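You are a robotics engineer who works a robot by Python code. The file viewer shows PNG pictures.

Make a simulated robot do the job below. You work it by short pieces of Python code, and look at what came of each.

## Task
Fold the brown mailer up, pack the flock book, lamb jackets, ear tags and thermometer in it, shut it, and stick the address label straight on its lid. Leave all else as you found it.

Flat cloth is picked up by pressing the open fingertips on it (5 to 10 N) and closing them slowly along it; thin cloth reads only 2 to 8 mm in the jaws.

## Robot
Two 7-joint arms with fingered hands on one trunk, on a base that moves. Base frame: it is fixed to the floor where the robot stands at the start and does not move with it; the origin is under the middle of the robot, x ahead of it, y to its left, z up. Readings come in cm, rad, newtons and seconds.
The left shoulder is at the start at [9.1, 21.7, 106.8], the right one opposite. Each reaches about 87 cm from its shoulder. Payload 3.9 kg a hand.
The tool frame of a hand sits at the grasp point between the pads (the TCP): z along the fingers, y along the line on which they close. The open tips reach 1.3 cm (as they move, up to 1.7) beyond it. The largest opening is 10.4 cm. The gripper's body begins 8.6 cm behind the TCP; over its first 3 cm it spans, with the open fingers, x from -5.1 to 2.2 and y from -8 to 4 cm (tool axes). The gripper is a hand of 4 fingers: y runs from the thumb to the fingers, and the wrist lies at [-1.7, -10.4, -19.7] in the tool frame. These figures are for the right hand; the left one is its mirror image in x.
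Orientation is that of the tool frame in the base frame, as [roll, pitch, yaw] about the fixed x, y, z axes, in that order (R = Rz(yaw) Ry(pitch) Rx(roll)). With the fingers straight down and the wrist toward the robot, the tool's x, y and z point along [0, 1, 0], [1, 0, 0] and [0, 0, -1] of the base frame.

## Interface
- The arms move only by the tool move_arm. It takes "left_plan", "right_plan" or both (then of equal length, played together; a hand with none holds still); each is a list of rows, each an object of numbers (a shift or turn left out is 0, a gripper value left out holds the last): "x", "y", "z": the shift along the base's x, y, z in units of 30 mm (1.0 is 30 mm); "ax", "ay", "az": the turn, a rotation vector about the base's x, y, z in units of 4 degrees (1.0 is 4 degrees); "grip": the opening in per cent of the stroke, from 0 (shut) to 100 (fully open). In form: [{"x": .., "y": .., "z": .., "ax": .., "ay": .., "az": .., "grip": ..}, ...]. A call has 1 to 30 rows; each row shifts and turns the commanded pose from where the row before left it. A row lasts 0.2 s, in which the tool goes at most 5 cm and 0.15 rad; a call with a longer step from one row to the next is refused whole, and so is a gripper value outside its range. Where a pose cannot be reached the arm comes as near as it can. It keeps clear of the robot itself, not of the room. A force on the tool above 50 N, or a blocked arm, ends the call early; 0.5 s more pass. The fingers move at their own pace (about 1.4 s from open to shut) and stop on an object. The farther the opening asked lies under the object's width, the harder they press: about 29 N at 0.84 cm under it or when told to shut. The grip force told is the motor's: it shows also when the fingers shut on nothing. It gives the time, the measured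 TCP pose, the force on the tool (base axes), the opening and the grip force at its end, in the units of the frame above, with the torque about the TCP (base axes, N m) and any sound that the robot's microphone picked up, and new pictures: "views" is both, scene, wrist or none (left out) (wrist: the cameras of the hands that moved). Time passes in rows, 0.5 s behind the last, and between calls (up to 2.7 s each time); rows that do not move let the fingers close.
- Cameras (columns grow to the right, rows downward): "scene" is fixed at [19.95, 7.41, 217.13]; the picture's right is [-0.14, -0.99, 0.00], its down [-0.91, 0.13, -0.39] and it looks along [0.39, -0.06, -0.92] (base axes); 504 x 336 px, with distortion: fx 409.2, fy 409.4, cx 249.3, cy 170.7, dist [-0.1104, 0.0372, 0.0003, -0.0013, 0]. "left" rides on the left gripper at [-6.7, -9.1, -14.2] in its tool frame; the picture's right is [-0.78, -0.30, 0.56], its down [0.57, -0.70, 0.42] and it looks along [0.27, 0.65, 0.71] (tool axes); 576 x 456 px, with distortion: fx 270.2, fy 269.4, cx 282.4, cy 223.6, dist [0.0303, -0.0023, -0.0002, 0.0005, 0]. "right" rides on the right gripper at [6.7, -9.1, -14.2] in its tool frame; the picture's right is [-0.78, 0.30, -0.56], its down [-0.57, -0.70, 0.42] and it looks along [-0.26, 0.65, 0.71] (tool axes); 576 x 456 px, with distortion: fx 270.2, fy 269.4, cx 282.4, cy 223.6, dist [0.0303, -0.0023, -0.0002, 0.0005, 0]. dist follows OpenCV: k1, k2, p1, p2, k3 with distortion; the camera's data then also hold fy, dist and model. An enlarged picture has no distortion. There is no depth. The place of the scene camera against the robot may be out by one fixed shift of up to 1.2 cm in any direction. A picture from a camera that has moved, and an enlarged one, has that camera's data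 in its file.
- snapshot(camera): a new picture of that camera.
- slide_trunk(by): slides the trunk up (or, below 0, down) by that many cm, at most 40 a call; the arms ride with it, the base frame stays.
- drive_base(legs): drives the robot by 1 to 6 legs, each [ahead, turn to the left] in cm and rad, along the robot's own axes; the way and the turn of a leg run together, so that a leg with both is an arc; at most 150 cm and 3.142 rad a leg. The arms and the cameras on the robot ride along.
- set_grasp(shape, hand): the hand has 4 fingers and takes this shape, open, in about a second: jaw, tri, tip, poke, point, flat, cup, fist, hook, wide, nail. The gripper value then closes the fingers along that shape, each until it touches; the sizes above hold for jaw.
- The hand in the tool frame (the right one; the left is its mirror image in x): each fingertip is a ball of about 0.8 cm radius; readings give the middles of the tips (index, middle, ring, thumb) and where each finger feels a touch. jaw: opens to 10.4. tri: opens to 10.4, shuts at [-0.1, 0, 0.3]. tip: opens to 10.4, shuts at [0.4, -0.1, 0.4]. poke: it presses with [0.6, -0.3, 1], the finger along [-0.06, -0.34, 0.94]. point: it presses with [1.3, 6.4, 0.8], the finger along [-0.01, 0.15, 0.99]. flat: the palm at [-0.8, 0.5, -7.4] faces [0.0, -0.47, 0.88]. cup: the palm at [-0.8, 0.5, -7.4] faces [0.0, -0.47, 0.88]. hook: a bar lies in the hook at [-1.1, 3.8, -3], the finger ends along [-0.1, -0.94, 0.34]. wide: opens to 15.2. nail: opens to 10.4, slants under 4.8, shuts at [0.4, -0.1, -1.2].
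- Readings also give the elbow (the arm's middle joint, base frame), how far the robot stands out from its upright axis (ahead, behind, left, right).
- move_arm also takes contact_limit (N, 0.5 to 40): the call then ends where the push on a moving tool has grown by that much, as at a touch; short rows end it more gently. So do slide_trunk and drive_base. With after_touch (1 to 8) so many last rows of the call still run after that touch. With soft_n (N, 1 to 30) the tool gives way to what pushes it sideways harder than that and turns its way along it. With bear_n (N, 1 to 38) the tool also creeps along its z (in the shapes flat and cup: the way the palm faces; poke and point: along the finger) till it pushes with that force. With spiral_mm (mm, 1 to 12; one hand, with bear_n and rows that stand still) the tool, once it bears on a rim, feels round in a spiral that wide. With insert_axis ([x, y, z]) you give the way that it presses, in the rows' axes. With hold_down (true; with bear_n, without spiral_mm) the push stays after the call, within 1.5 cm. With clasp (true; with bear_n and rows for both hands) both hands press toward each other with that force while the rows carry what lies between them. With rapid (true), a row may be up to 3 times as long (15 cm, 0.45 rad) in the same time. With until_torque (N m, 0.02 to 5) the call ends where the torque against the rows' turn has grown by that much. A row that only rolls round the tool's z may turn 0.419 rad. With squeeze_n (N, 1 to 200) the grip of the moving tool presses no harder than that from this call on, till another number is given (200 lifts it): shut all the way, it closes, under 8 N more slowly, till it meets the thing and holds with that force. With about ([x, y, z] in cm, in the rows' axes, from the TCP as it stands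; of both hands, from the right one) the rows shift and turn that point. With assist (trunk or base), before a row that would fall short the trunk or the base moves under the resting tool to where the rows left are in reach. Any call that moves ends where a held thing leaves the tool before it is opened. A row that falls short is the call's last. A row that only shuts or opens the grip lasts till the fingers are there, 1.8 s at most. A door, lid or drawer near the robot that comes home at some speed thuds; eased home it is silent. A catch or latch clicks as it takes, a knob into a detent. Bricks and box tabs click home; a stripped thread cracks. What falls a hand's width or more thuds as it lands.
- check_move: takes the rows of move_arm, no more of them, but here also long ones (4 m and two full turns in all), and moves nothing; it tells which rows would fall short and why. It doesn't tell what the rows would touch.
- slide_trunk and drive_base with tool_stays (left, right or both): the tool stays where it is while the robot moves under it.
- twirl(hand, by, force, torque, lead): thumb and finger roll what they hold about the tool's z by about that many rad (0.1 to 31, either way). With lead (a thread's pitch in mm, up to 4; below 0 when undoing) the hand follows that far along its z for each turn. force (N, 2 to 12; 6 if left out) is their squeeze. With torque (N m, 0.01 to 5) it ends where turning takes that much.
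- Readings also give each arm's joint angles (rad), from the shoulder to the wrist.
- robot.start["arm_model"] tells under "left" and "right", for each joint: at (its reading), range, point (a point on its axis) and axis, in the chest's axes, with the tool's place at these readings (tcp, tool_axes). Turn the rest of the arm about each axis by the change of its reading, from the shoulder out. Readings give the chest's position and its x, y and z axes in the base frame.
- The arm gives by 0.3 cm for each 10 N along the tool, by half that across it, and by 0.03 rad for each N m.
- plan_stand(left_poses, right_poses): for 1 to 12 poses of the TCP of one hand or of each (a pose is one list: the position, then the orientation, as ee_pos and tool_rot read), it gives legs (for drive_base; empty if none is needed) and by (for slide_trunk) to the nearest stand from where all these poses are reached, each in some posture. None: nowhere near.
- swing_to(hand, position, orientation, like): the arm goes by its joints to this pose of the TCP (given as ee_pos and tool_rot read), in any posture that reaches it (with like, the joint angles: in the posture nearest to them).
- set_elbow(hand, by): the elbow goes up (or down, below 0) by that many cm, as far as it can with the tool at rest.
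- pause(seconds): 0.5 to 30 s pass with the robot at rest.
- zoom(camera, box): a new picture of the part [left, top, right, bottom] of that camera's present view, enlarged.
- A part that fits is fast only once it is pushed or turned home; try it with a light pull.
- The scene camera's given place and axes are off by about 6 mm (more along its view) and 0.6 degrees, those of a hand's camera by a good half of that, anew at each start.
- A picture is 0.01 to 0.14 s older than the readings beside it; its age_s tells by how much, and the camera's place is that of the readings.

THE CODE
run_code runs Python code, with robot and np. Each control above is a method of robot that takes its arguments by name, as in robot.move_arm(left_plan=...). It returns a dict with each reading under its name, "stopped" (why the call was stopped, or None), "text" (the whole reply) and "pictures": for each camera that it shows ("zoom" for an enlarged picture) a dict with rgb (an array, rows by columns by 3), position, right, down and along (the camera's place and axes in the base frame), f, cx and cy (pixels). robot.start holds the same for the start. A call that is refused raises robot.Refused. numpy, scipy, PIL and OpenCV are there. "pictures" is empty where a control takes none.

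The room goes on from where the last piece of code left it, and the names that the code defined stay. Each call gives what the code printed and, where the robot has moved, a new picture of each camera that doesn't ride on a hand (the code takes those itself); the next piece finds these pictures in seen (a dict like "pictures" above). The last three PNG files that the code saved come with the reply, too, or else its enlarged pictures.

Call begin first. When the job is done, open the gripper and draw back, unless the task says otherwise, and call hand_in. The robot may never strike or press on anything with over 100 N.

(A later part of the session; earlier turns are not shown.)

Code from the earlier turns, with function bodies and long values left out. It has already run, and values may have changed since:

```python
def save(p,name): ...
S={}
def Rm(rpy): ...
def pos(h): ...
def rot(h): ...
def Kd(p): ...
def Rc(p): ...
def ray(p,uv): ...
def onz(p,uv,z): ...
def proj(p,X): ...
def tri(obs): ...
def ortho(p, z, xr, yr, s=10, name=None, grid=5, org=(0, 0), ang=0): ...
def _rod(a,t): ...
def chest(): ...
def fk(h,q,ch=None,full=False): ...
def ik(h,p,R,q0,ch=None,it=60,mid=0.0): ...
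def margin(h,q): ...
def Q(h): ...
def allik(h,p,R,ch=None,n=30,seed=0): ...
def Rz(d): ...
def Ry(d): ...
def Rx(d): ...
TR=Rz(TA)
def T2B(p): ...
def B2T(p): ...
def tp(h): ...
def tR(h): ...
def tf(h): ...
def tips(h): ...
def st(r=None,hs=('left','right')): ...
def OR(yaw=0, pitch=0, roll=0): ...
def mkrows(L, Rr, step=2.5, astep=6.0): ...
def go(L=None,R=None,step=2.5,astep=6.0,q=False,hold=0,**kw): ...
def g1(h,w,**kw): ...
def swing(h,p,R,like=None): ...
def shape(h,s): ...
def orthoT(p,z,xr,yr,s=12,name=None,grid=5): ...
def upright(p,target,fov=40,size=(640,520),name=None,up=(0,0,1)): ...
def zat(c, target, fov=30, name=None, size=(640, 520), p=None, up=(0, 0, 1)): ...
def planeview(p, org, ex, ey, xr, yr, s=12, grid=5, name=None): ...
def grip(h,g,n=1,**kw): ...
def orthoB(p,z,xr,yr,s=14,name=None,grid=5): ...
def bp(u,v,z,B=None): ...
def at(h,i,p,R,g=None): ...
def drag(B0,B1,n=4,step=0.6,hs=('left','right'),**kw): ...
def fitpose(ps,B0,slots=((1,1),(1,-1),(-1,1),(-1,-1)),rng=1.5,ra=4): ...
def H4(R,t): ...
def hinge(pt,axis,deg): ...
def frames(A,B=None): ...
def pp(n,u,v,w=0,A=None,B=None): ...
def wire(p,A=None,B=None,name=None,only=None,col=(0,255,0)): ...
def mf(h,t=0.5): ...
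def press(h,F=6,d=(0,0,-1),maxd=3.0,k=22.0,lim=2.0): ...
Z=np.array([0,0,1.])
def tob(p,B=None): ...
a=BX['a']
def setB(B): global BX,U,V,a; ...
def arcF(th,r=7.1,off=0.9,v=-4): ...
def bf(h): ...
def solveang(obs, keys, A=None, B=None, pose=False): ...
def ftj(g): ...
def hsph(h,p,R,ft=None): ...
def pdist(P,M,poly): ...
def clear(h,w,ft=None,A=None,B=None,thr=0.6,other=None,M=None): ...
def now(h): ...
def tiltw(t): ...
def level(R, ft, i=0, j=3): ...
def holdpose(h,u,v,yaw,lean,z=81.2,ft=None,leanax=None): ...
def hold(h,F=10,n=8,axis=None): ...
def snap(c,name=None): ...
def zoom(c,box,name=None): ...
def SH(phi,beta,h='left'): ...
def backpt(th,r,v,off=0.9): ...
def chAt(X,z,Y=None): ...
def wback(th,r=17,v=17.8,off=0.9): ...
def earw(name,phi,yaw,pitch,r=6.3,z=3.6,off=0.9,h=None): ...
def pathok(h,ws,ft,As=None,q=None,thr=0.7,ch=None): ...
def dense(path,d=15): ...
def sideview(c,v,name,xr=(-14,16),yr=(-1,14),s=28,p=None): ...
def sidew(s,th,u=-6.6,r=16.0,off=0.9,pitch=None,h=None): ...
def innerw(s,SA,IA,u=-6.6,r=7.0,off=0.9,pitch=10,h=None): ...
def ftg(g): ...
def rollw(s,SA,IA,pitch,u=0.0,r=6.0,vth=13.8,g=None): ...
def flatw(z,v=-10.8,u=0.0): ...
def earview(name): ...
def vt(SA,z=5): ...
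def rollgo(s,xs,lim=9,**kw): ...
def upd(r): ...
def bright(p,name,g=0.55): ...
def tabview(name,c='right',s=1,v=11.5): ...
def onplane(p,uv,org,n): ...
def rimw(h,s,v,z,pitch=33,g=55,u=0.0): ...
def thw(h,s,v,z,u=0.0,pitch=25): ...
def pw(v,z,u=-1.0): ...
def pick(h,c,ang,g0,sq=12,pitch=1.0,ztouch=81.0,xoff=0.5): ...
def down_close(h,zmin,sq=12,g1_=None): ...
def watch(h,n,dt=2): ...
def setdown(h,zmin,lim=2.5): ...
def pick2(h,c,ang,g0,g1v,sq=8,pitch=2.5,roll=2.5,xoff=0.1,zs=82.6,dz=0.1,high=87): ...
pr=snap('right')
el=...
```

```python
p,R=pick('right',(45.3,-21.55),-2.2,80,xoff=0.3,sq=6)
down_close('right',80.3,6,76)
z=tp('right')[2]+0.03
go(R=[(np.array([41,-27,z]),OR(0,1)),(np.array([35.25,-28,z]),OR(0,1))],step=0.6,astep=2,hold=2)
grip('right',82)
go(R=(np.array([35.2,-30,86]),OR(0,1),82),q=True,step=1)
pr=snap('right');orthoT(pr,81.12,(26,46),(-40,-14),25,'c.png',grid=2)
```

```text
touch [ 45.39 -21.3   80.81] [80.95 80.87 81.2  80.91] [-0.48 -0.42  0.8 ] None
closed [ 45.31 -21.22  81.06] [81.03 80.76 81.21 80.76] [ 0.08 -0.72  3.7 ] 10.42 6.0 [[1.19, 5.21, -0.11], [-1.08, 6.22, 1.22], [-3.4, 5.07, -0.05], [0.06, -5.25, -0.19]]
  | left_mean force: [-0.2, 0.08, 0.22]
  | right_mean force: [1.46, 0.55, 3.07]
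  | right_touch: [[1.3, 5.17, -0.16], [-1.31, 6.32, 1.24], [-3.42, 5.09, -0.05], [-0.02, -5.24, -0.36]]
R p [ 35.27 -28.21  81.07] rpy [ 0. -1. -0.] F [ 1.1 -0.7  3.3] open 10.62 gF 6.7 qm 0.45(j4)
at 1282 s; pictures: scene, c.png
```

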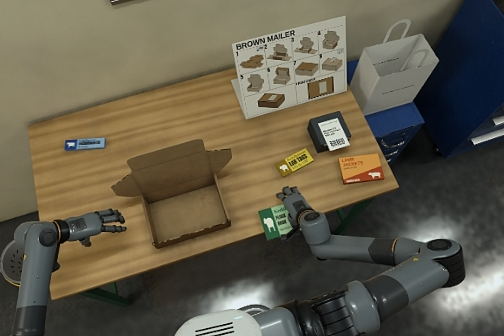

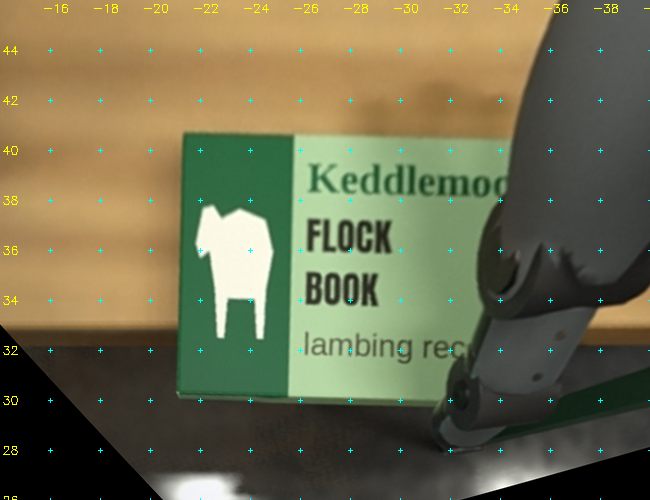

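```python
go(R=(np.array([32,-29,92]),OR(0,15)),q=True)
shape('right','jaw');grip('right',45,squeeze_n=200)
def edge_approach(Y,yaw,zc,pit=82):
    ws=[(np.array([27,Y,88]),OR(yaw,50),45),(np.array([26.5,Y,zc]),OR(yaw,pit),45),(np.array([31.7,Y,zc]),OR(yaw,pit),45)]
    print(robot.check_move(right_plan=mkrows(None,ws,3,8)['right'])['text']);return ws
ws=edge_approach(-28.2,-1,80.56)
r=go(R=ws[:2],step=1.5,astep=4);print(tips('right'))
snap('right','r.png');zat('left',[30,-28,81],24,'b.png')
```

```text
every row is in reach
right fingertips at the last pose, as now bent (base frame): [[53.6, -10.2, 83.6], [54.0, -12.2, 83.5], [53.9, -14.4, 83.7], [52.8, -11.3, 77.4]]
R p [ 26.47 -28.3   80.54] rpy [  2. -82.  -2.] F [-0.3  0.1  0.3] open 4.64 gF 0.1 qm 0.03(j7)
[[ 27.23 -27.31  83.51]
 [ 27.3  -29.42  83.57]
 [ 26.94 -31.49  83.65]
 [ 26.29 -28.25  77.35]]
at 1289 s; pictures: scene, r.png, b.png
```

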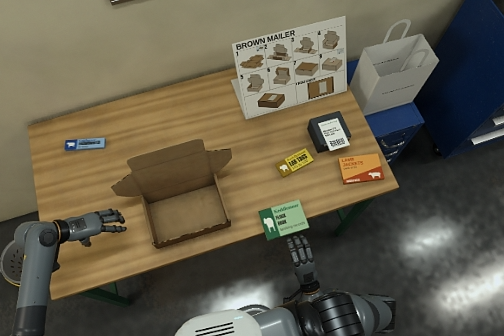

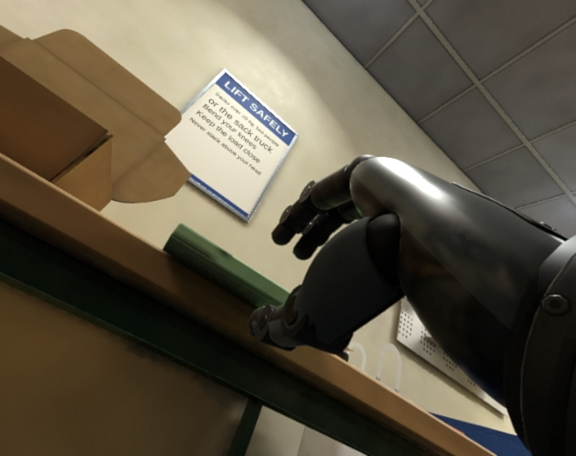

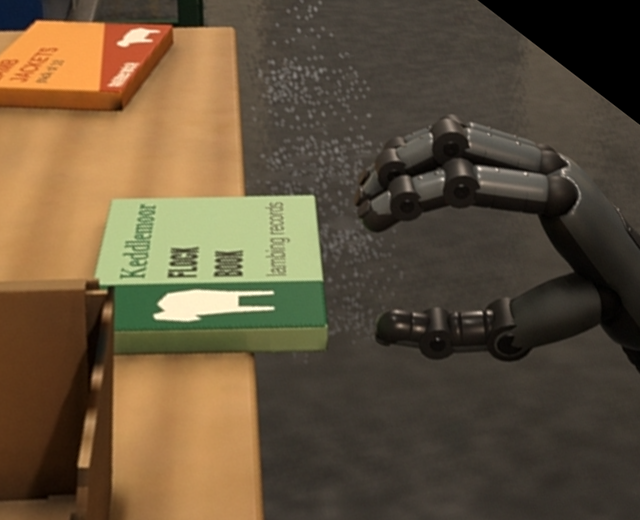

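```python
r=go(R=(np.array([31.8,-28.2,80.7]),OR(-1,80),45),step=0.6,astep=2);print(tips('right'),Q('right'))
if 'out of reach' not in r['text']:
    grip('right',22);grip('right',0,squeeze_n=20);print(mf('right'),S['right_opening'],S['right_gripper_force'],S.get('right_touch'))
    go(R=(tp('right')+[0,0,4.5],OR(-1,72)),step=0.4,astep=1,hold=3)
    zat('left',[33,-28,84],24,'b.png')
```

```text
R p [ 31.81 -28.21  80.8 ] rpy [  2. -80.  -3.] F [ 0.1  0.4 -1.1] open 4.64 gF 0.1 qm 0.05(j7)
[[ 32.69 -27.24  83.74]
 [ 32.74 -29.35  83.79]
 [ 32.37 -31.42  83.88]
 [ 31.51 -28.16  77.62]] [-0.07  0.7  -1.05  0.98 -1.98 -1.67  2.96]
[-0.12 -0.72  0.82] 0.65 19.6 [[0.77, 0.71, 0.45], [-1.02, 0.63, 0.51], [-2.98, 0.66, 0.21], [-0.12, -0.73, 0.2]]
  | left_mean force: [-0.33, -0.06, 0.15]
  | right_mean force: [0.03, 0.19, -1.51]
  | right_touch: [[0.81, 0.73, 0.36], [-1.06, 0.62, 0.35], [-3.04, 0.44, 0.06], [-0.09, -0.61, 0.18]]
R p [ 31.9  -28.32  85.16] rpy [ -0. -72.  -1.] F [ 0.  -0.5 -1.6] open 0.66 gF 20.2 qm 0.22(j7)
at 1298 s; pictures: scene, b.png
```

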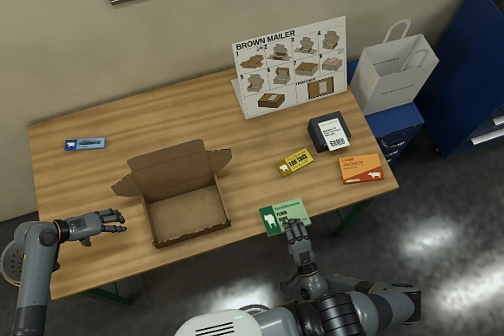

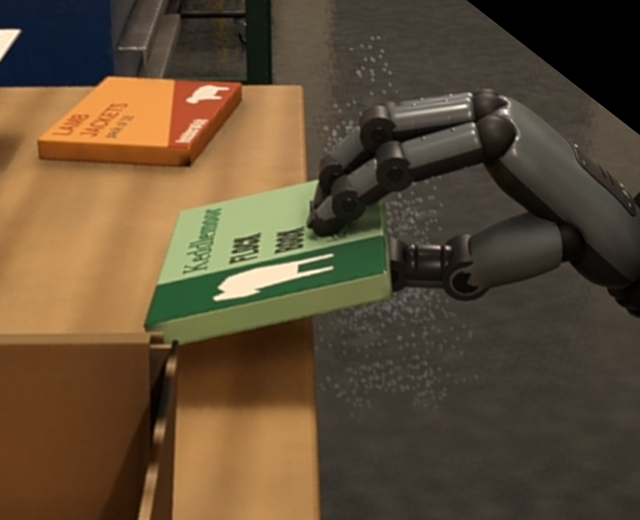

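```python
setB(dict(c=np.array([46.85,1.8]),a=0.0))
r=go(R=[(np.array([35,-28,90]),OR(0,62)),(np.array([37,-26,97]),OR(0,45)),(bp(-4,0.3,98),OR(0,38))],step=0.9,astep=2.5,hold=2)
go(L=(bp(5,23,98),OR(-92,-2)),q=True)
pl=snap('left','a.png');pr=snap('right','b.png')
wire(pl,name='l.png',only=['floor','F','B','IR','SL']);wire(pr,name='r.png',only=['floor','F','B','IL','SR'])
```

```text
| left_mean force: [0.26, 0.02, -0.13]
  | right_mean force: [0.29, -0.12, -1.24]
  | right_touch: [[0.82, 0.74, 0.55], [-1.07, 0.64, 0.26], [-3.01, 0.51, 0.0], [-0.04, -0.62, 0.19]]
R p [42.95  2.32 98.14] rpy [  0. -38.  -0.] F [-0.5 -0.7 -1.5] open 0.67 gF 20.4 qm 0.60(j4)
at 1310 s; pictures: scene, b.png, l.png, r.png
```

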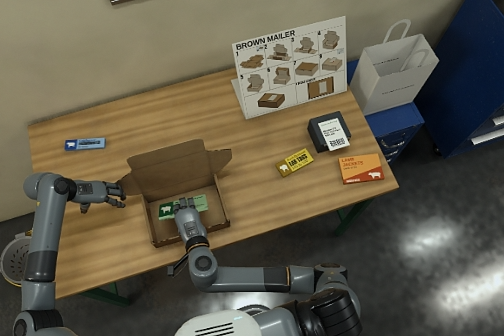

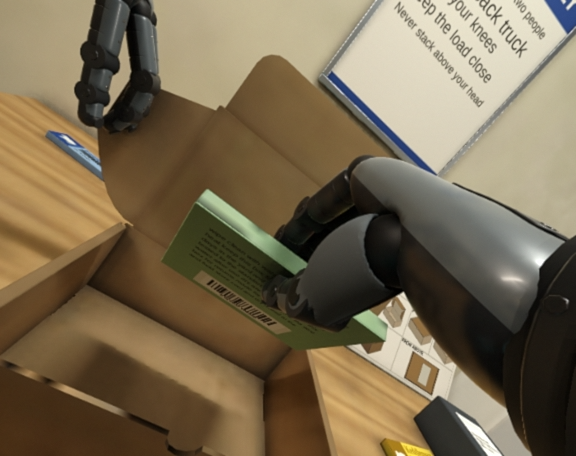

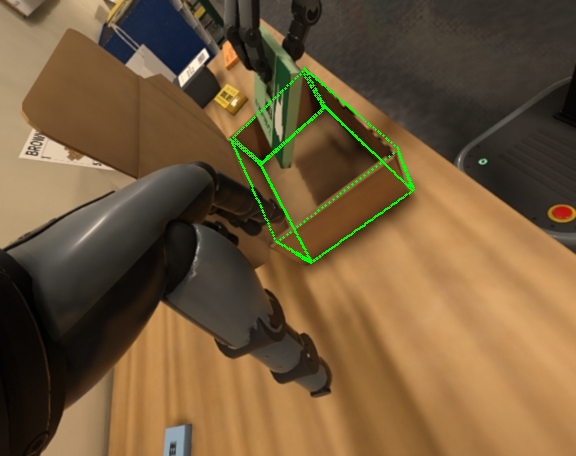

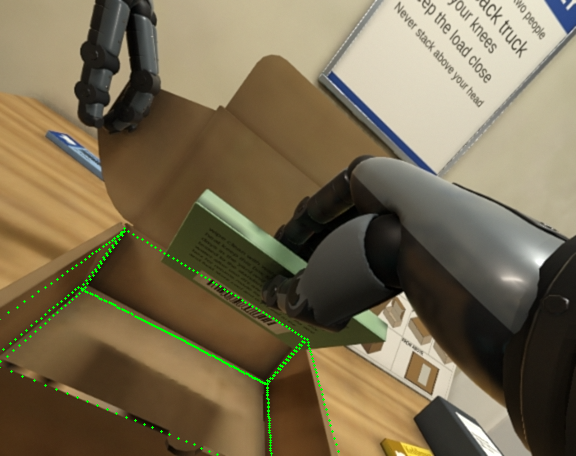

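```python
X,res=tri([(pl,(293,167)),(pr,(162,262))]);X=B2T(X);print(tob(X),res);E=tR('right').T@(X-tp('right'));print('tool',E)
go(L=(bp(2,23,98),OR(-86,-2)),q=True)
E0=np.array([0,E[1],E[2]])
def edgew(u,z,pit,v=0.3): 
    R=OR(a,pit);return (bp(u,v,z)-R@E0,R,None)
w=edgew(6.3,80.3,38);print(tob(w[0]),clear('right',w,ftg(10),thr=2))
go(R=[edgew(4.5,88,38),edgew(6.2,82.0,38)],step=0.8,q=True,hold=2)
setdown('right',w[0][2]-1.0,1.5)
snap('left','l.png');snap('right','r.png')
```

```text
[ 1.43  7.37 91.29] [0.05672663323229843, 0.05672663323229277]
tool [6.87 0.13 8.71]
[ 0.84  0.3  87.08] {('F', 'thp'): 1.8}
down [47.61  2.24 87.09] [-0.81  0.04  0.  ] stopped in row 12 (right hand): the force on the tool changed by as much as was asked; the commanded pose now lies on the row's line, as far along as the tool got
at 1317 s; pictures: scene, l.png, r.png
```

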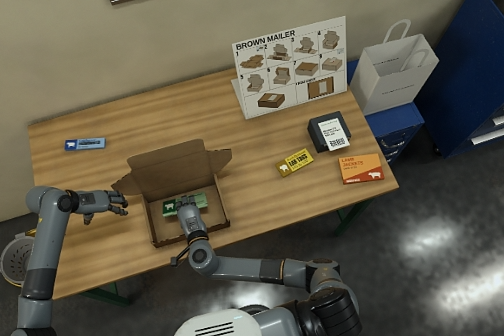

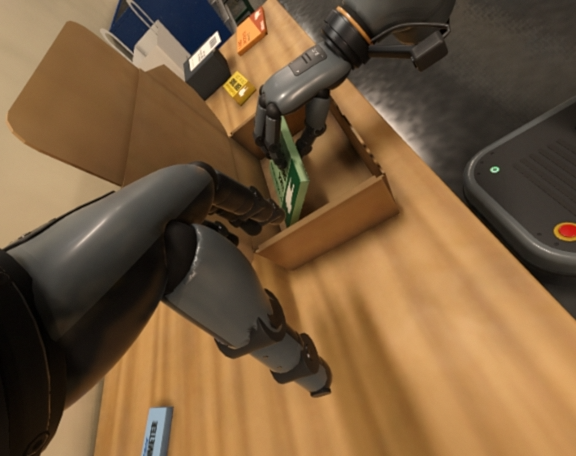

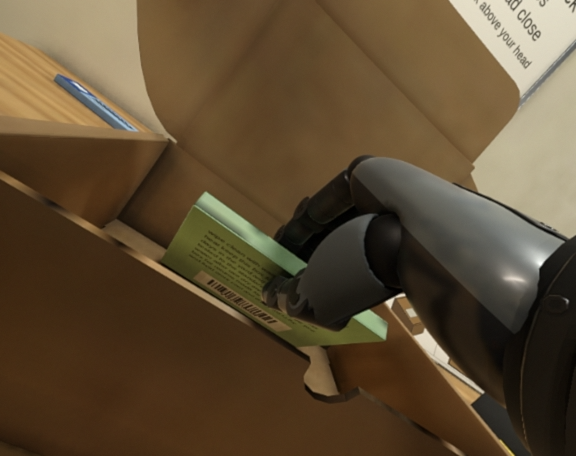

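```python
def lay():
    upd(robot.move_arm(right_plan=[{'grip':float(g)} for g in(14,14,20,20,27,27,34,34,41,41,48,48,55,55,62,62,70,70,78,78,86,86)]+[{'x':0.}]*2))
    print(tob(tips('right')[3]),bf('right'),S.get('right_touch'))
lay()
snap('right','r.png');zat('left',bp(0,0,84),45,'l.png')
```

```text
[-3.23  0.4  83.69] [-0.2 -0.  -0.6] [None, None, None, [0.02, -4.34, -0.64]]
at 1324 s; pictures: scene, r.png, l.png
```

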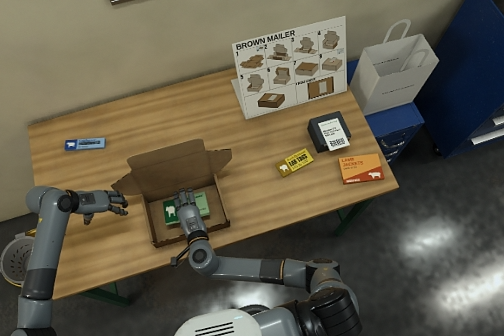

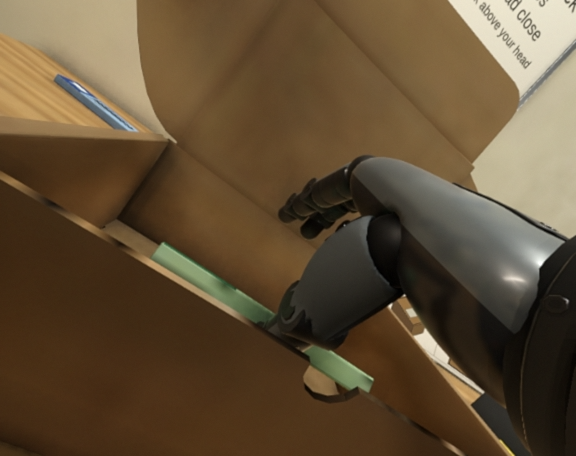

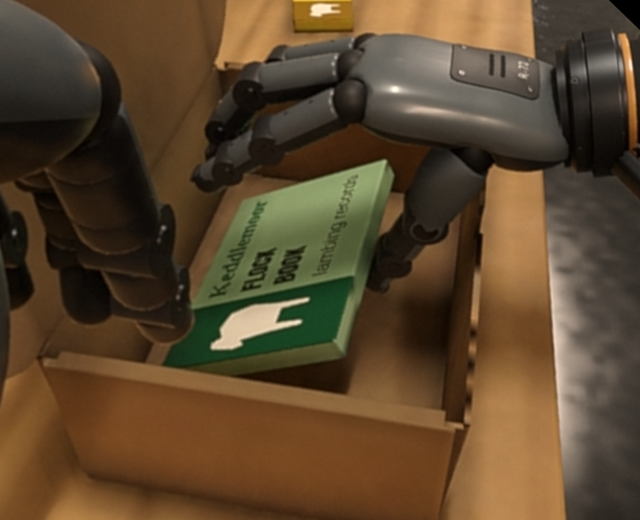

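```python
def lay2(zf=80.2,ue=-4.2):
    t=np.array(S['right_fingertips'][3]);p=tob(tips('right')[3])
    ws=[at('right',t,bp(p[0]+(ue-p[0])*s_,p[1],p[2]+(zf+1.0-p[2])*k_),OR(a,pit)) for s_,k_,pit in((0.4,0.33,34),(0.75,0.66,30),(1,1,27))]
    print(clear('right',ws[-1],None,thr=1.2))
    go(R=ws,step=0.25,astep=1.5,q=True,hold=2);print(tob(tips('right')[3]),bf('right'),S.get('right_touch'))
    go(R=at('right',t,bp(ue-1.3,p[1],zf+1.05),OR(a,20)),step=0.15,astep=1.5,q=True,hold=2);print(tob(tips('right')[3]),bf('right'),S.get('right_touch'))
    go(R=[(tp('right')+Z*4,OR(a,15)),(bp(-2,-2,97),OR(a+10,5))],step=1,q=True)
lay2()
snap('right','r.png');zat('left',bp(0,0,84),45,'l.png')
```

```text
{('floor', 'th'): 0.2, ('F', 'thp'): 0.6, ('F', 'th'): 0.8, ('table', 'th'): 0.4}
[-4.3   0.38 81.39] [ 0.8 -0.7  3.4] [None, None, None, [0.31, -6.07, 1.04]]
[-5.57  0.47 81.01] [1.8 0.3 4.8] [None, None, None, [0.46, -6.34, 0.96]]
at 1334 s; pictures: scene, r.png, l.png
```

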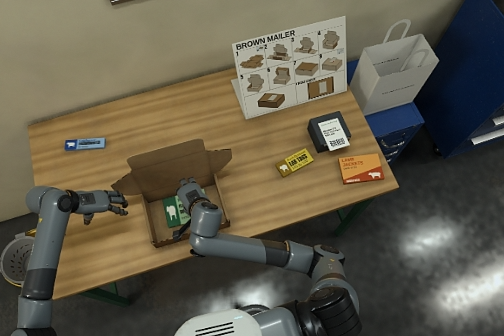

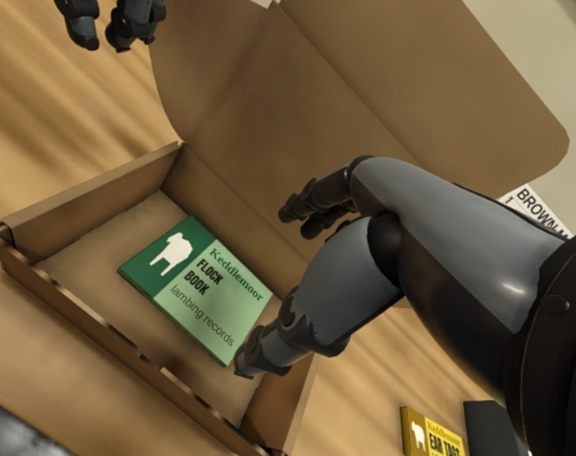

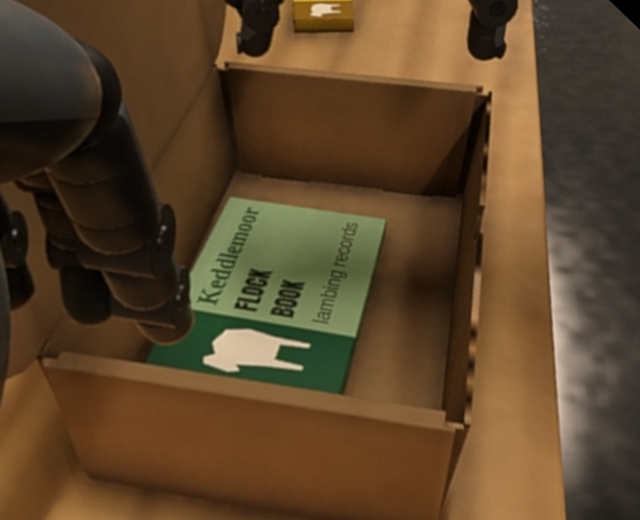

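```python
import inspect
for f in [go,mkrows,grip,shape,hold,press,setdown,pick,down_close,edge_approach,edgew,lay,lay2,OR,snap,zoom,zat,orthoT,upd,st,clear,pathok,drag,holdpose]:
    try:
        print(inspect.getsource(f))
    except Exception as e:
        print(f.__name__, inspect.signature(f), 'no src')
st()
p=snap('scene','s0')
```

```text
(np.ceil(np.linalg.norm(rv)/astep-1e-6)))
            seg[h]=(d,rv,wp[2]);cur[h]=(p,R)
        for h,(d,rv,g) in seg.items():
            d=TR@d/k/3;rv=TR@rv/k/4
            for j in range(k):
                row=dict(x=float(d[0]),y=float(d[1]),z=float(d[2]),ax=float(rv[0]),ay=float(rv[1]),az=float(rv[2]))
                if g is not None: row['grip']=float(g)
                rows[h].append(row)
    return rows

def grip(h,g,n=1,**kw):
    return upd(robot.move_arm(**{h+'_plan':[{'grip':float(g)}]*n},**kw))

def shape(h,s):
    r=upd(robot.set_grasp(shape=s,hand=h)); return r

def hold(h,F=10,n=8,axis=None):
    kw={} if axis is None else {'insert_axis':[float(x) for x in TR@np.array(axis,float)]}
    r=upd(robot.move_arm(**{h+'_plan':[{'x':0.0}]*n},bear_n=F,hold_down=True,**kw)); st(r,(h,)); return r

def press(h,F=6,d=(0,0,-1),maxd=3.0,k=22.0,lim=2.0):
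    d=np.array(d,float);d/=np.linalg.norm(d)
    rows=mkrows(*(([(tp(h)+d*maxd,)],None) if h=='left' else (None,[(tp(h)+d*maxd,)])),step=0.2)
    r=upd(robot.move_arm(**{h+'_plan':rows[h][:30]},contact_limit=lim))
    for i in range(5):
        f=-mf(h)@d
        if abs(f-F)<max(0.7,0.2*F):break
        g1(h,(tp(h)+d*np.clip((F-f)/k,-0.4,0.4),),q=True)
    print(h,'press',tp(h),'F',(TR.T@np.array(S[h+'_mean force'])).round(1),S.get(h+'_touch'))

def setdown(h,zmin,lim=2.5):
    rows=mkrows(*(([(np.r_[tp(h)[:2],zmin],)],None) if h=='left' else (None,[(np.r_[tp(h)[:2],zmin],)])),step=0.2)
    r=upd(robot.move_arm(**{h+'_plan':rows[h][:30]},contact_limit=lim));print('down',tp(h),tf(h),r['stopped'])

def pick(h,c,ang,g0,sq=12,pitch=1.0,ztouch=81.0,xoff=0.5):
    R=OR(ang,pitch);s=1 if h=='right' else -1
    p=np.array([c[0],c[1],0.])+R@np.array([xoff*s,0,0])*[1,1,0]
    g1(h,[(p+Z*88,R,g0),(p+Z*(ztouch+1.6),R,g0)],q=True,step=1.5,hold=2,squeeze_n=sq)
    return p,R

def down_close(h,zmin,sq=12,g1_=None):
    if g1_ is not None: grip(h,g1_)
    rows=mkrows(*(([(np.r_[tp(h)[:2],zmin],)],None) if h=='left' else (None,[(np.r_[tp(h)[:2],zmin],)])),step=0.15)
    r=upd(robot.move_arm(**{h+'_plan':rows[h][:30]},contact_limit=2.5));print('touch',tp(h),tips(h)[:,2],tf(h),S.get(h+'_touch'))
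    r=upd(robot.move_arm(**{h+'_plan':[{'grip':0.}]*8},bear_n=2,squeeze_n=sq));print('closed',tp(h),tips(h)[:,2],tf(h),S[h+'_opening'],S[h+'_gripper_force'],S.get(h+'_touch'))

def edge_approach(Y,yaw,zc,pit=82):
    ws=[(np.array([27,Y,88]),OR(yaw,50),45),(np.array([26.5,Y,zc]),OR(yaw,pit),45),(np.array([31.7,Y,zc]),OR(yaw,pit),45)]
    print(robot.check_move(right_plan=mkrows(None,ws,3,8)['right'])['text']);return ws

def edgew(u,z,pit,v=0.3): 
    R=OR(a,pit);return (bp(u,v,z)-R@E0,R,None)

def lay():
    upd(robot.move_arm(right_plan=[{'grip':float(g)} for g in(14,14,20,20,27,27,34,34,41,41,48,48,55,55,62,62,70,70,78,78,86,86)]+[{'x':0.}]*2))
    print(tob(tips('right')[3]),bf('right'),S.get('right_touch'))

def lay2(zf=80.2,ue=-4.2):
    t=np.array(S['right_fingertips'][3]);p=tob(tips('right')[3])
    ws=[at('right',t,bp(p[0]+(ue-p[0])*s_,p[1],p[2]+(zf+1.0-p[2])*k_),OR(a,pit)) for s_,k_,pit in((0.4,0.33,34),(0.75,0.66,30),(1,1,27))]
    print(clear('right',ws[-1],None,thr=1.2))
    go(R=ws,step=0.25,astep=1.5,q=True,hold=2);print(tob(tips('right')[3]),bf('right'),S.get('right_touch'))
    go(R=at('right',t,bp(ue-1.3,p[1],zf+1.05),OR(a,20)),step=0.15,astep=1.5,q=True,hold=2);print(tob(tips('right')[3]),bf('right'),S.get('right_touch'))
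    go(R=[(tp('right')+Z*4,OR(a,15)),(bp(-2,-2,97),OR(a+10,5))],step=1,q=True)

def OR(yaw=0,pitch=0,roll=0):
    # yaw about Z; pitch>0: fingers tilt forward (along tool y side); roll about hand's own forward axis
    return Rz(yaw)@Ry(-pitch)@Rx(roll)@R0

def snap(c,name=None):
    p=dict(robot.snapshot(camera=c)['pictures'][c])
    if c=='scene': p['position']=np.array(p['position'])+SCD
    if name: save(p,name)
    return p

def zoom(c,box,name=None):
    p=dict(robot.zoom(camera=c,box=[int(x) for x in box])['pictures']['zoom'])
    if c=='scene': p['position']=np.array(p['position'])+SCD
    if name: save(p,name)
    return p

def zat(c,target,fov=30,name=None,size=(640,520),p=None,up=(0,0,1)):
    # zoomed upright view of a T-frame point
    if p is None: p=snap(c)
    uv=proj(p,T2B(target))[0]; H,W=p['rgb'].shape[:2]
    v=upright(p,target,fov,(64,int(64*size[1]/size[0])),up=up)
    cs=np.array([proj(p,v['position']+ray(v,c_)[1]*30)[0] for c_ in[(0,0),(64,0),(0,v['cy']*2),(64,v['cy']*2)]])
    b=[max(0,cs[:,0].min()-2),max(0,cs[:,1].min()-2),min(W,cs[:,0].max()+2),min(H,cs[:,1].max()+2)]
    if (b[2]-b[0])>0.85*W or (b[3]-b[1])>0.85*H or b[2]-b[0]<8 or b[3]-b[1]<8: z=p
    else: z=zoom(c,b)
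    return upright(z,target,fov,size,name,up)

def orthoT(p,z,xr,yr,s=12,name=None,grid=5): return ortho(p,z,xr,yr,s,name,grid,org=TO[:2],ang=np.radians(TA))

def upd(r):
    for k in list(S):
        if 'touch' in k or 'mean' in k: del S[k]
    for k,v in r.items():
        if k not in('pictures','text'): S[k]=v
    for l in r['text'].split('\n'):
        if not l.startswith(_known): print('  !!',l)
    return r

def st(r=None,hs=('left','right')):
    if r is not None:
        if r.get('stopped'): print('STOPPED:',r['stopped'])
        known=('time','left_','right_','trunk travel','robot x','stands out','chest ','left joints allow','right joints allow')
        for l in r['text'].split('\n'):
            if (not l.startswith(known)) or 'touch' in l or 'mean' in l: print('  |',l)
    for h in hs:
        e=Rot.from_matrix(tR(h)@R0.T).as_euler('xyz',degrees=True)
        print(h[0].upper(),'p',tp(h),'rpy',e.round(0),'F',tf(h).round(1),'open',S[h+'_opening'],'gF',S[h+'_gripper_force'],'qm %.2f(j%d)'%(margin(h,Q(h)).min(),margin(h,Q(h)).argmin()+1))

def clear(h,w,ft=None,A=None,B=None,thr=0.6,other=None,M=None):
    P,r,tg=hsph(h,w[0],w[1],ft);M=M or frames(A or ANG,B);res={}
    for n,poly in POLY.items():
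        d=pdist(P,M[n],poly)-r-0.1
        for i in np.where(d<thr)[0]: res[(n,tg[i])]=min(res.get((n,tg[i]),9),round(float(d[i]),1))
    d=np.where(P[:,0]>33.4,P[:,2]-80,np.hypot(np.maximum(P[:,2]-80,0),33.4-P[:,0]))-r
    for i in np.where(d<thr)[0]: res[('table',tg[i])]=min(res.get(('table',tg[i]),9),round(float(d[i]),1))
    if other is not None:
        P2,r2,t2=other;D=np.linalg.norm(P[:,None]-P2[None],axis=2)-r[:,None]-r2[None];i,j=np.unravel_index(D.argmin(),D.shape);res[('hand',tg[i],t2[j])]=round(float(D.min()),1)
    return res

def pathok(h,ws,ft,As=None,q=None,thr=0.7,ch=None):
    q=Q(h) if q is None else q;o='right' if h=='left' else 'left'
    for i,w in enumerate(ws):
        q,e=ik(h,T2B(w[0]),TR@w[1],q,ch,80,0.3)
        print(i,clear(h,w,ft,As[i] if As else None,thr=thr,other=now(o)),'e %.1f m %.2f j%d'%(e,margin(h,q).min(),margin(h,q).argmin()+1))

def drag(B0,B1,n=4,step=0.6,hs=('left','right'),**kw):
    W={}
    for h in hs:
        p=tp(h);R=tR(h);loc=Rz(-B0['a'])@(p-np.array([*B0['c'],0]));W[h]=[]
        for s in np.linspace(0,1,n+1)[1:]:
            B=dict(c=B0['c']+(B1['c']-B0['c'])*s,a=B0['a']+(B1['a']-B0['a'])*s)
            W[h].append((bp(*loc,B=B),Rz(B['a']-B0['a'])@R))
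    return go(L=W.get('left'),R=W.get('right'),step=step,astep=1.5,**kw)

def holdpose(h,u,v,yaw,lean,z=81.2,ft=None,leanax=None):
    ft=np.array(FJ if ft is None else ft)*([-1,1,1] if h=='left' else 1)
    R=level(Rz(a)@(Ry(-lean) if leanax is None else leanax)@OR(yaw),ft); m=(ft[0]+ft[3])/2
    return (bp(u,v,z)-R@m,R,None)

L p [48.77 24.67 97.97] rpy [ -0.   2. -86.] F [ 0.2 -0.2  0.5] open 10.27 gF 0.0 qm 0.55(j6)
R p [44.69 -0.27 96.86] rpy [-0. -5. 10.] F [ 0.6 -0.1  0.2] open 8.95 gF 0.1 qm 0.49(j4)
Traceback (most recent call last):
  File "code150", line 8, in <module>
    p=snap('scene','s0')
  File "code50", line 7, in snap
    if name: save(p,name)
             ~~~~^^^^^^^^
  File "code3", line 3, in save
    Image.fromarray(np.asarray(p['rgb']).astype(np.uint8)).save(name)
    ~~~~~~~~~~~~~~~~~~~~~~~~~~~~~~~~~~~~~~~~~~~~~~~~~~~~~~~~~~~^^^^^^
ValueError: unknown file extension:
at 1334 s; pictures: none, as the robot has not moved
```

```python
p=snap('scene','s0.png')
z=zoom('scene',[60,0,460,270],'s1.png')
pr=snap('right','r0.png')
```

```text
at 1334 s; pictures: s0.png, s1.png, r0.png
```

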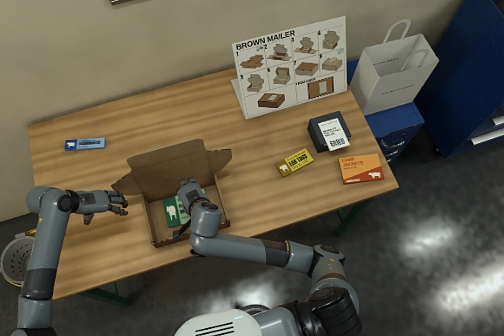

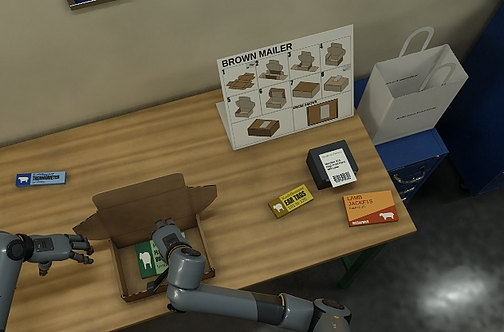

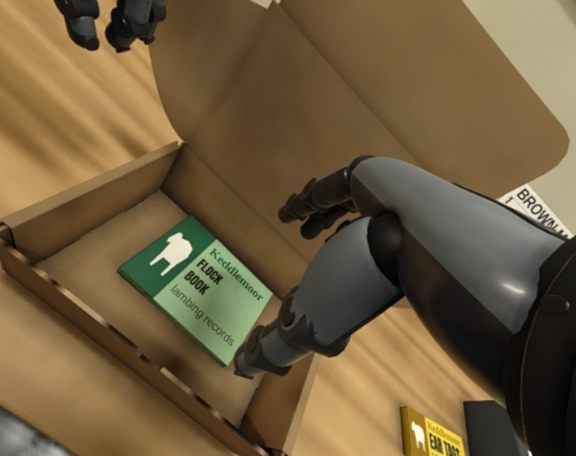

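```python
ws=[(np.array([40,-15,99.]),OR(5,5),None),(np.array([40,-45,98.]),OR(-5,3),None),(np.array([42,-61.5,96.]),OR(-10.5,1),None)]
print(robot.check_move(right_plan=mkrows(None,ws,3,8)['right'])['text'])
go(R=ws,step=3)
shape('right','wide')
pr=snap('right','r0.png')
o=orthoT(pr,81.25,(32,62),(-74,-46),s=20,name='o1.png',grid=2)
print(S['right_fingertips'])
```

```text
every row is in reach
right fingertips at the last pose, as now bent (base frame): [[74.3, -41.1, 95.7], [74.3, -43.4, 95.8], [74.2, -45.7, 96.2], [63.7, -42.3, 95.6]]
R p [ 41.88 -61.55  96.2 ] rpy [  0.  -1. -10.] F [ 0.3 -0.1 -0.8] open 8.95 gF 0.1 qm 0.89(j4)
[[1.47, 8.2, -1.44], [-1.13, 8.25, -1.26], [-3.68, 8.08, -1.45], [0.13, -7.19, -0.42]]
at 1340 s; pictures: scene, r0.png, o1.png
```

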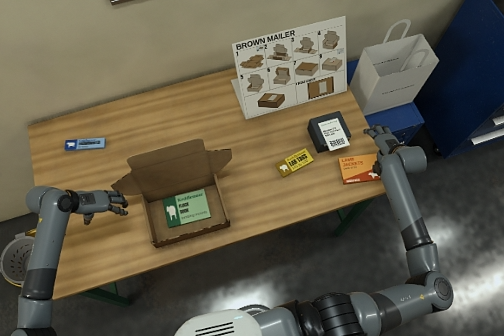

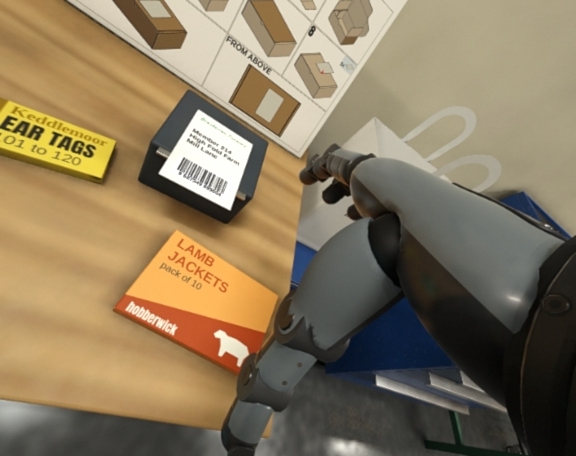

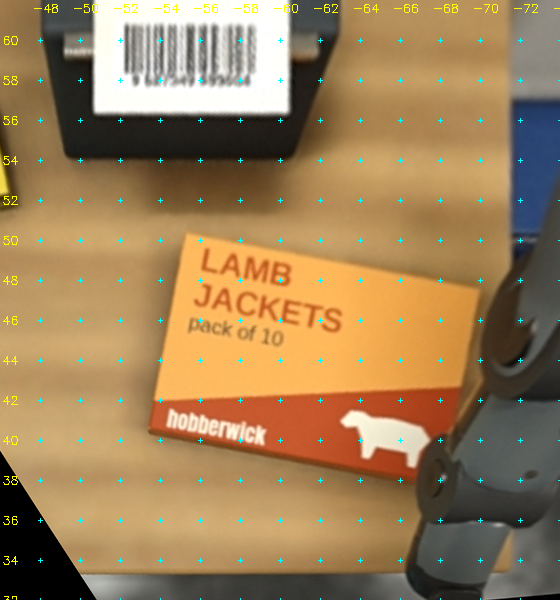

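```python
grip('right',79);print(S['right_opening'],S['right_fingertips'])
p_,R_=pick('right',(44.0,-61.65),-10.5,79,xoff=0.0,sq=6)
print(tips('right'),tf('right'),S.get('right_touch'))
pr=snap('right','r0.png')
z=zoom('scene',[290,90,410,200],'s1.png')
```

```text
12.17 [[1.31, 6.64, -0.24], [-1.14, 6.71, -0.14], [-3.66, 6.81, -0.48], [-0.05, -6.61, -0.23]]
[[ 50.95 -61.55  82.8 ]
 [ 50.72 -64.03  82.65]
 [ 50.19 -66.5   83.05]
 [ 37.48 -60.45  82.63]] [ 0.44 -0.38 -0.3 ] None
at 1344 s; pictures: scene, r0.png, s1.png
```

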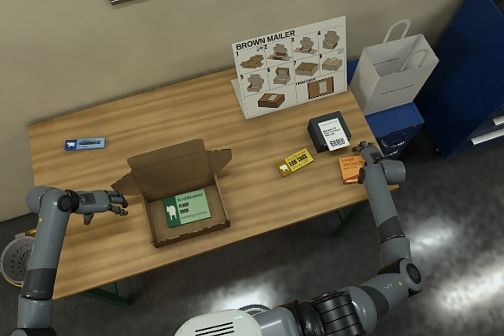

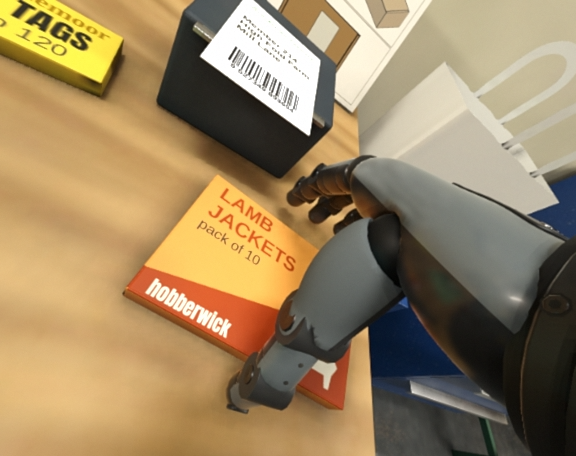

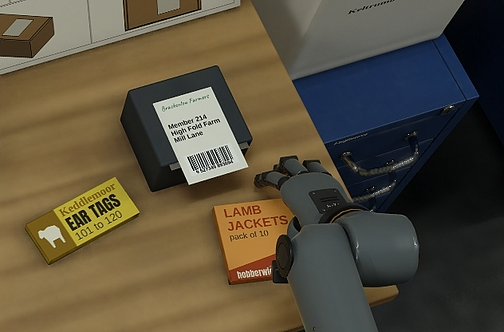

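```python
down_close('right',80.3,6,74)
pr=snap('right','r0.png')
print(tips('right'))
```

```text
touch [ 44.19 -61.76  80.98] [80.99 80.84 81.32 80.98] [-1.23 -0.09  1.7 ] [None, [-1.04, 6.78, 1.04], None, None]
closed [ 44.35 -61.62  81.18] [80.88 80.85 81.34 80.95] [-0.61 -0.6   2.9 ] 9.89 6.1 [[1.21, 4.77, -0.24], [-1.11, 5.08, 0.73], [-3.36, 4.69, 0.0], [-0.06, -5.03, -0.37]]
[[ 50.1  -61.49  80.88]
 [ 49.5  -63.7   80.85]
 [ 48.86 -65.9   81.34]
 [ 38.47 -60.51  80.95]]
at 1351 s; pictures: scene, r0.png
```

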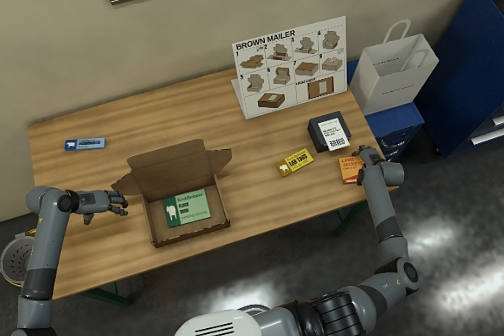

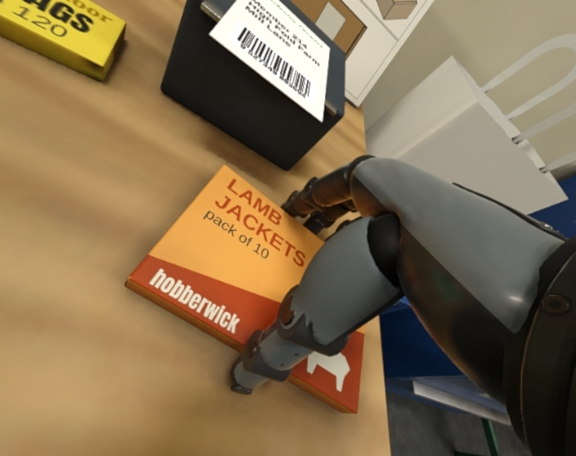

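```python
zz=81.27
ws=[(np.array([42.5,-60,zz]),OR(-9,1),None),(np.array([40.2,-52,zz]),OR(-5,1),None),(np.array([39.8,-30,zz]),OR(0,1),None)]
print(robot.check_move(right_plan=mkrows(None,ws,3,8)['right'])['text'])
go(R=ws,step=0.8,astep=2,hold=2)
print(tips('right'),S.get('right_touch'))
pr=snap('right','r0.png')
o=orthoT(pr,81.25,(28,50),(-42,-18),s=24,name='o1.png',grid=2)
```

```text
every row is in reach
right fingertips at the last pose, as now bent (base frame): [[66.4, -9.5, 80.8], [66.6, -11.8, 80.8], [66.9, -14.1, 81.2], [55.2, -12.7, 80.9]]
  | left_mean force: [0.31, -0.04, -0.22]
  | right_mean force: [0.55, -1.33, 2.67]
  | right_touch: [[1.11, 4.85, -0.14], [-1.07, 4.98, 0.72], [-3.35, 4.69, 0.02], [0.01, -5.24, -0.4]]
R p [ 39.71 -30.16  81.08] rpy [ 0. -1. -0.] F [ 0.5 -0.8  2.4] open 9.85 gF 6.3 qm 0.56(j4)
[[ 45.38 -28.93  80.95]
 [ 44.99 -31.35  80.85]
 [ 44.9  -33.57  81.24]
 [ 33.72 -30.12  80.83]] [[1.11, 4.85, -0.14], [-1.07, 4.98, 0.72], [-3.35, 4.69, 0.02], [0.01, -5.24, -0.4]]
at 1361 s; pictures: scene, r0.png, o1.png
```

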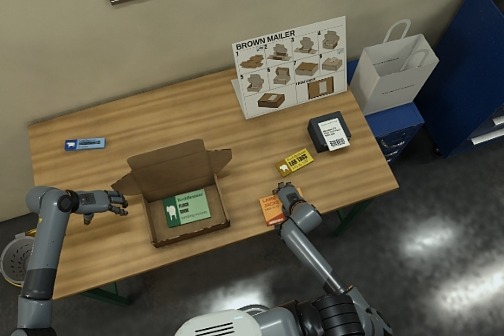

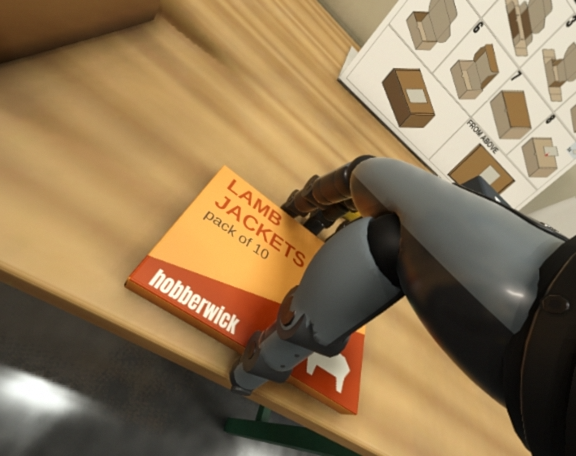

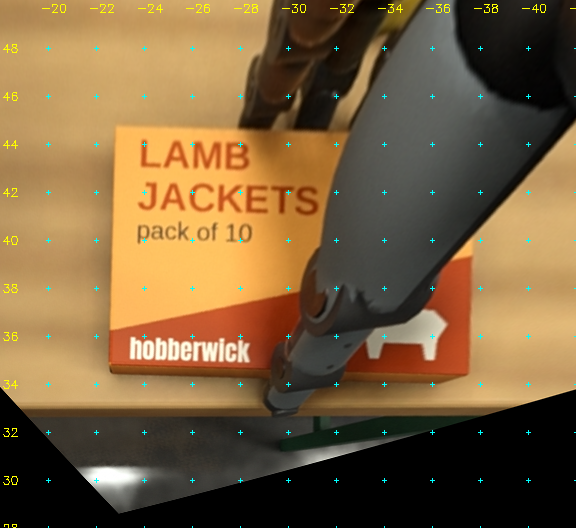

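```python
go(R=[(np.array([35.15,-28,81.3]),OR(1,1),None)],step=0.4,astep=2,hold=2)
print(tips('right'),S.get('right_touch'))
grip('right',80)
go(R=[(tp('right')+Z*7,)],step=1,q=True,hold=1)
pr=snap('right','r0.png')
o=orthoT(pr,81.25,(24,46),(-40,-16),s=24,name='o1.png',grid=2)
```

```text
| left_mean force: [-0.18, 0.1, 0.09]
  | right_mean force: [0.41, -0.14, 0.72]
  | right_touch: [[1.22, 4.89, 0.06], [-1.08, 4.72, 0.42], -, [-0.05, -5.2, 0.02]]
R p [ 35.15 -27.92  81.41] rpy [-0. -0.  1.] F [-0.   0.4  0.6] open 9.86 gF 6.2 qm 0.44(j4)
[[ 40.69 -26.69  81.08]
 [ 40.45 -28.96  81.09]
 [ 40.43 -31.18  81.5 ]
 [ 29.26 -28.03  81.23]] [[1.22, 4.89, 0.06], [-1.08, 4.72, 0.42], None, [-0.05, -5.2, 0.02]]
at 1367 s; pictures: scene, r0.png, o1.png
```

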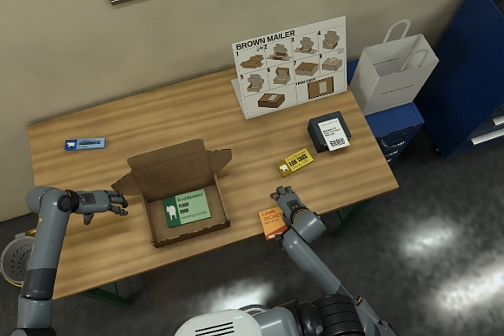

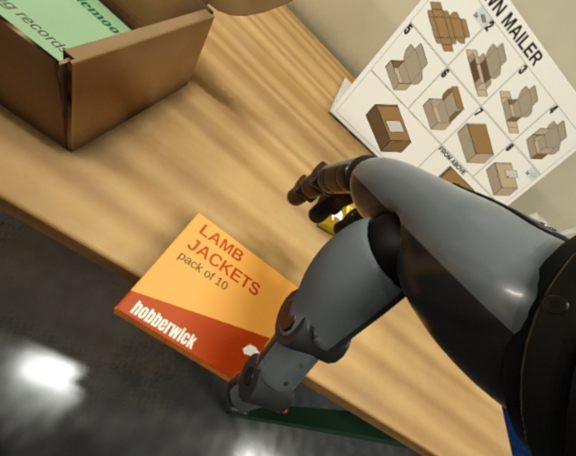

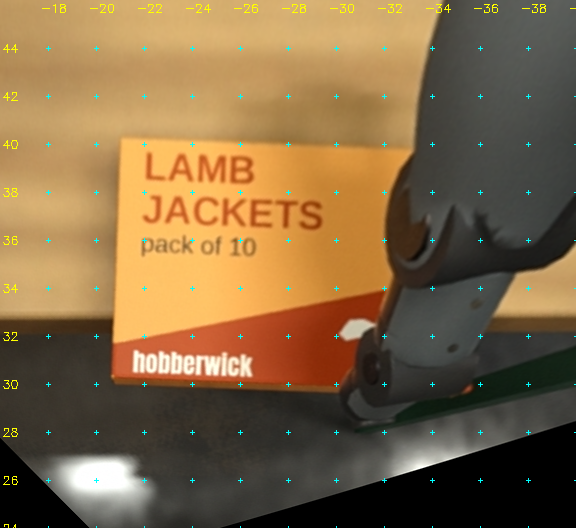

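```python
go(R=[(np.array([31,-28,92.]),OR(-2,20),None)],q=True)
shape('right','jaw');grip('right',45)
ws=edge_approach(-27.95,-2,80.62)
go(R=ws[:2],step=1.5,astep=4,hold=2)
print(tips('right'))
pr=snap('right','r0.png')
```

```text
every row is in reach
right fingertips at the last pose, as now bent (base frame): [[53.6, -9.8, 83.5], [53.9, -11.9, 83.6], [53.8, -14.0, 83.6], [52.7, -11.0, 77.3]]
  | left_mean force: [0.43, 0.22, -0.23]
  | right_mean force: [-0.28, 0.01, -0.11]
R p [ 26.51 -27.91  80.59] rpy [ -0. -82.  -2.] F [ 0.4  0.5 -0.2] open 4.68 gF 0.1 qm 0.53(j2)
[[ 27.41 -26.98  83.63]
 [ 27.32 -29.04  83.6 ]
 [ 26.91 -31.19  83.64]
 [ 26.34 -27.93  77.35]]
at 1375 s; pictures: scene, r0.png
```

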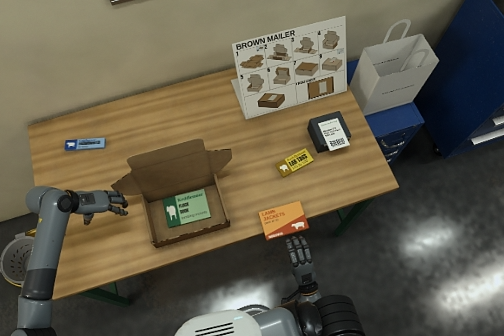

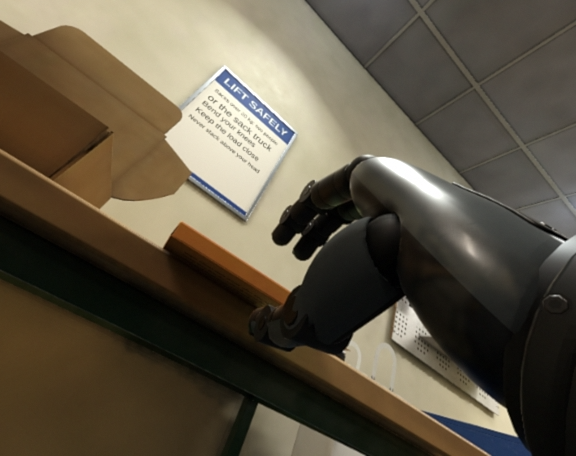

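```python
r=go(R=[(np.array([31.8,-27.95,80.76]),OR(-2,80),45)],step=0.6,astep=2,hold=1,contact_limit=3)
grip('right',22);print(S['right_opening'],S.get('right_touch'))
grip('right',0,squeeze_n=20);print(S['right_opening'],S['right_gripper_force'],S.get('right_touch'),tf('right'),tips('right'))
pr=snap('right','r0.png')
```

```text
R p [ 31.86 -27.94  80.7 ] rpy [ -0. -80.  -2.] F [-0.2  0.   0.9] open 4.68 gF 0.0 qm 0.63(j2)
2.21 None
0.96 20.2 [[0.73, 0.68, 0.46], [-0.97, 0.74, 0.57], [-2.97, 0.67, 0.13], [-0.05, -0.68, 0.21]] [ 0.69 -0.12  1.4 ] [[ 32.4  -27.1   81.88]
 [ 32.46 -28.98  81.96]
 [ 31.97 -30.91  82.04]
 [ 31.9  -27.83  79.35]]
at 1380 s; pictures: scene, r0.png
```

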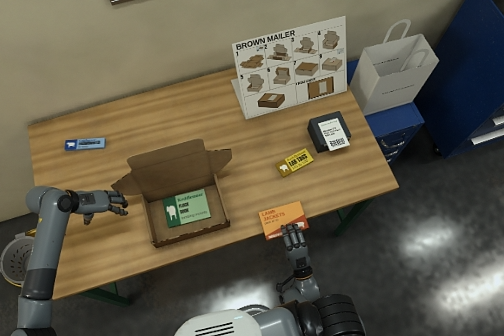

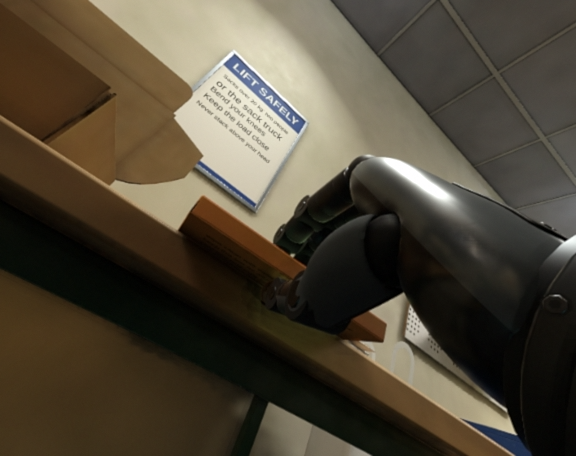

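```python
go(R=[(np.array([32.0,-27.95,82.5]),OR(-2,79)),(np.array([33.0,-27.95,85.2]),OR(-2,72))],step=0.6,astep=2,hold=2)
print(S['right_opening'],S.get('right_touch'))
pr=snap('right','r0.png')
z=zat('scene',(36,-28,85),14,'s1.png',up=(1,0,0))
```

```text
| left_mean force: [-0.1, -0.17, 0.03]
  | right_mean force: [-0.01, 0.17, -0.57]
  | right_touch: [[0.92, 0.82, 0.44], [-1.13, 0.73, 0.45], [-3.02, 0.56, -0.03], [-0.03, -0.69, 0.19]]
R p [ 32.96 -28.    85.18] rpy [  1. -72.  -3.] F [-0.3  0.2 -0.2] open 0.92 gF 20.5 qm 0.54(j1)
0.92 [[0.92, 0.82, 0.44], [-1.13, 0.73, 0.45], [-3.02, 0.56, -0.03], [-0.03, -0.69, 0.19]]
at 1382 s; pictures: scene, r0.png, s1.png
```

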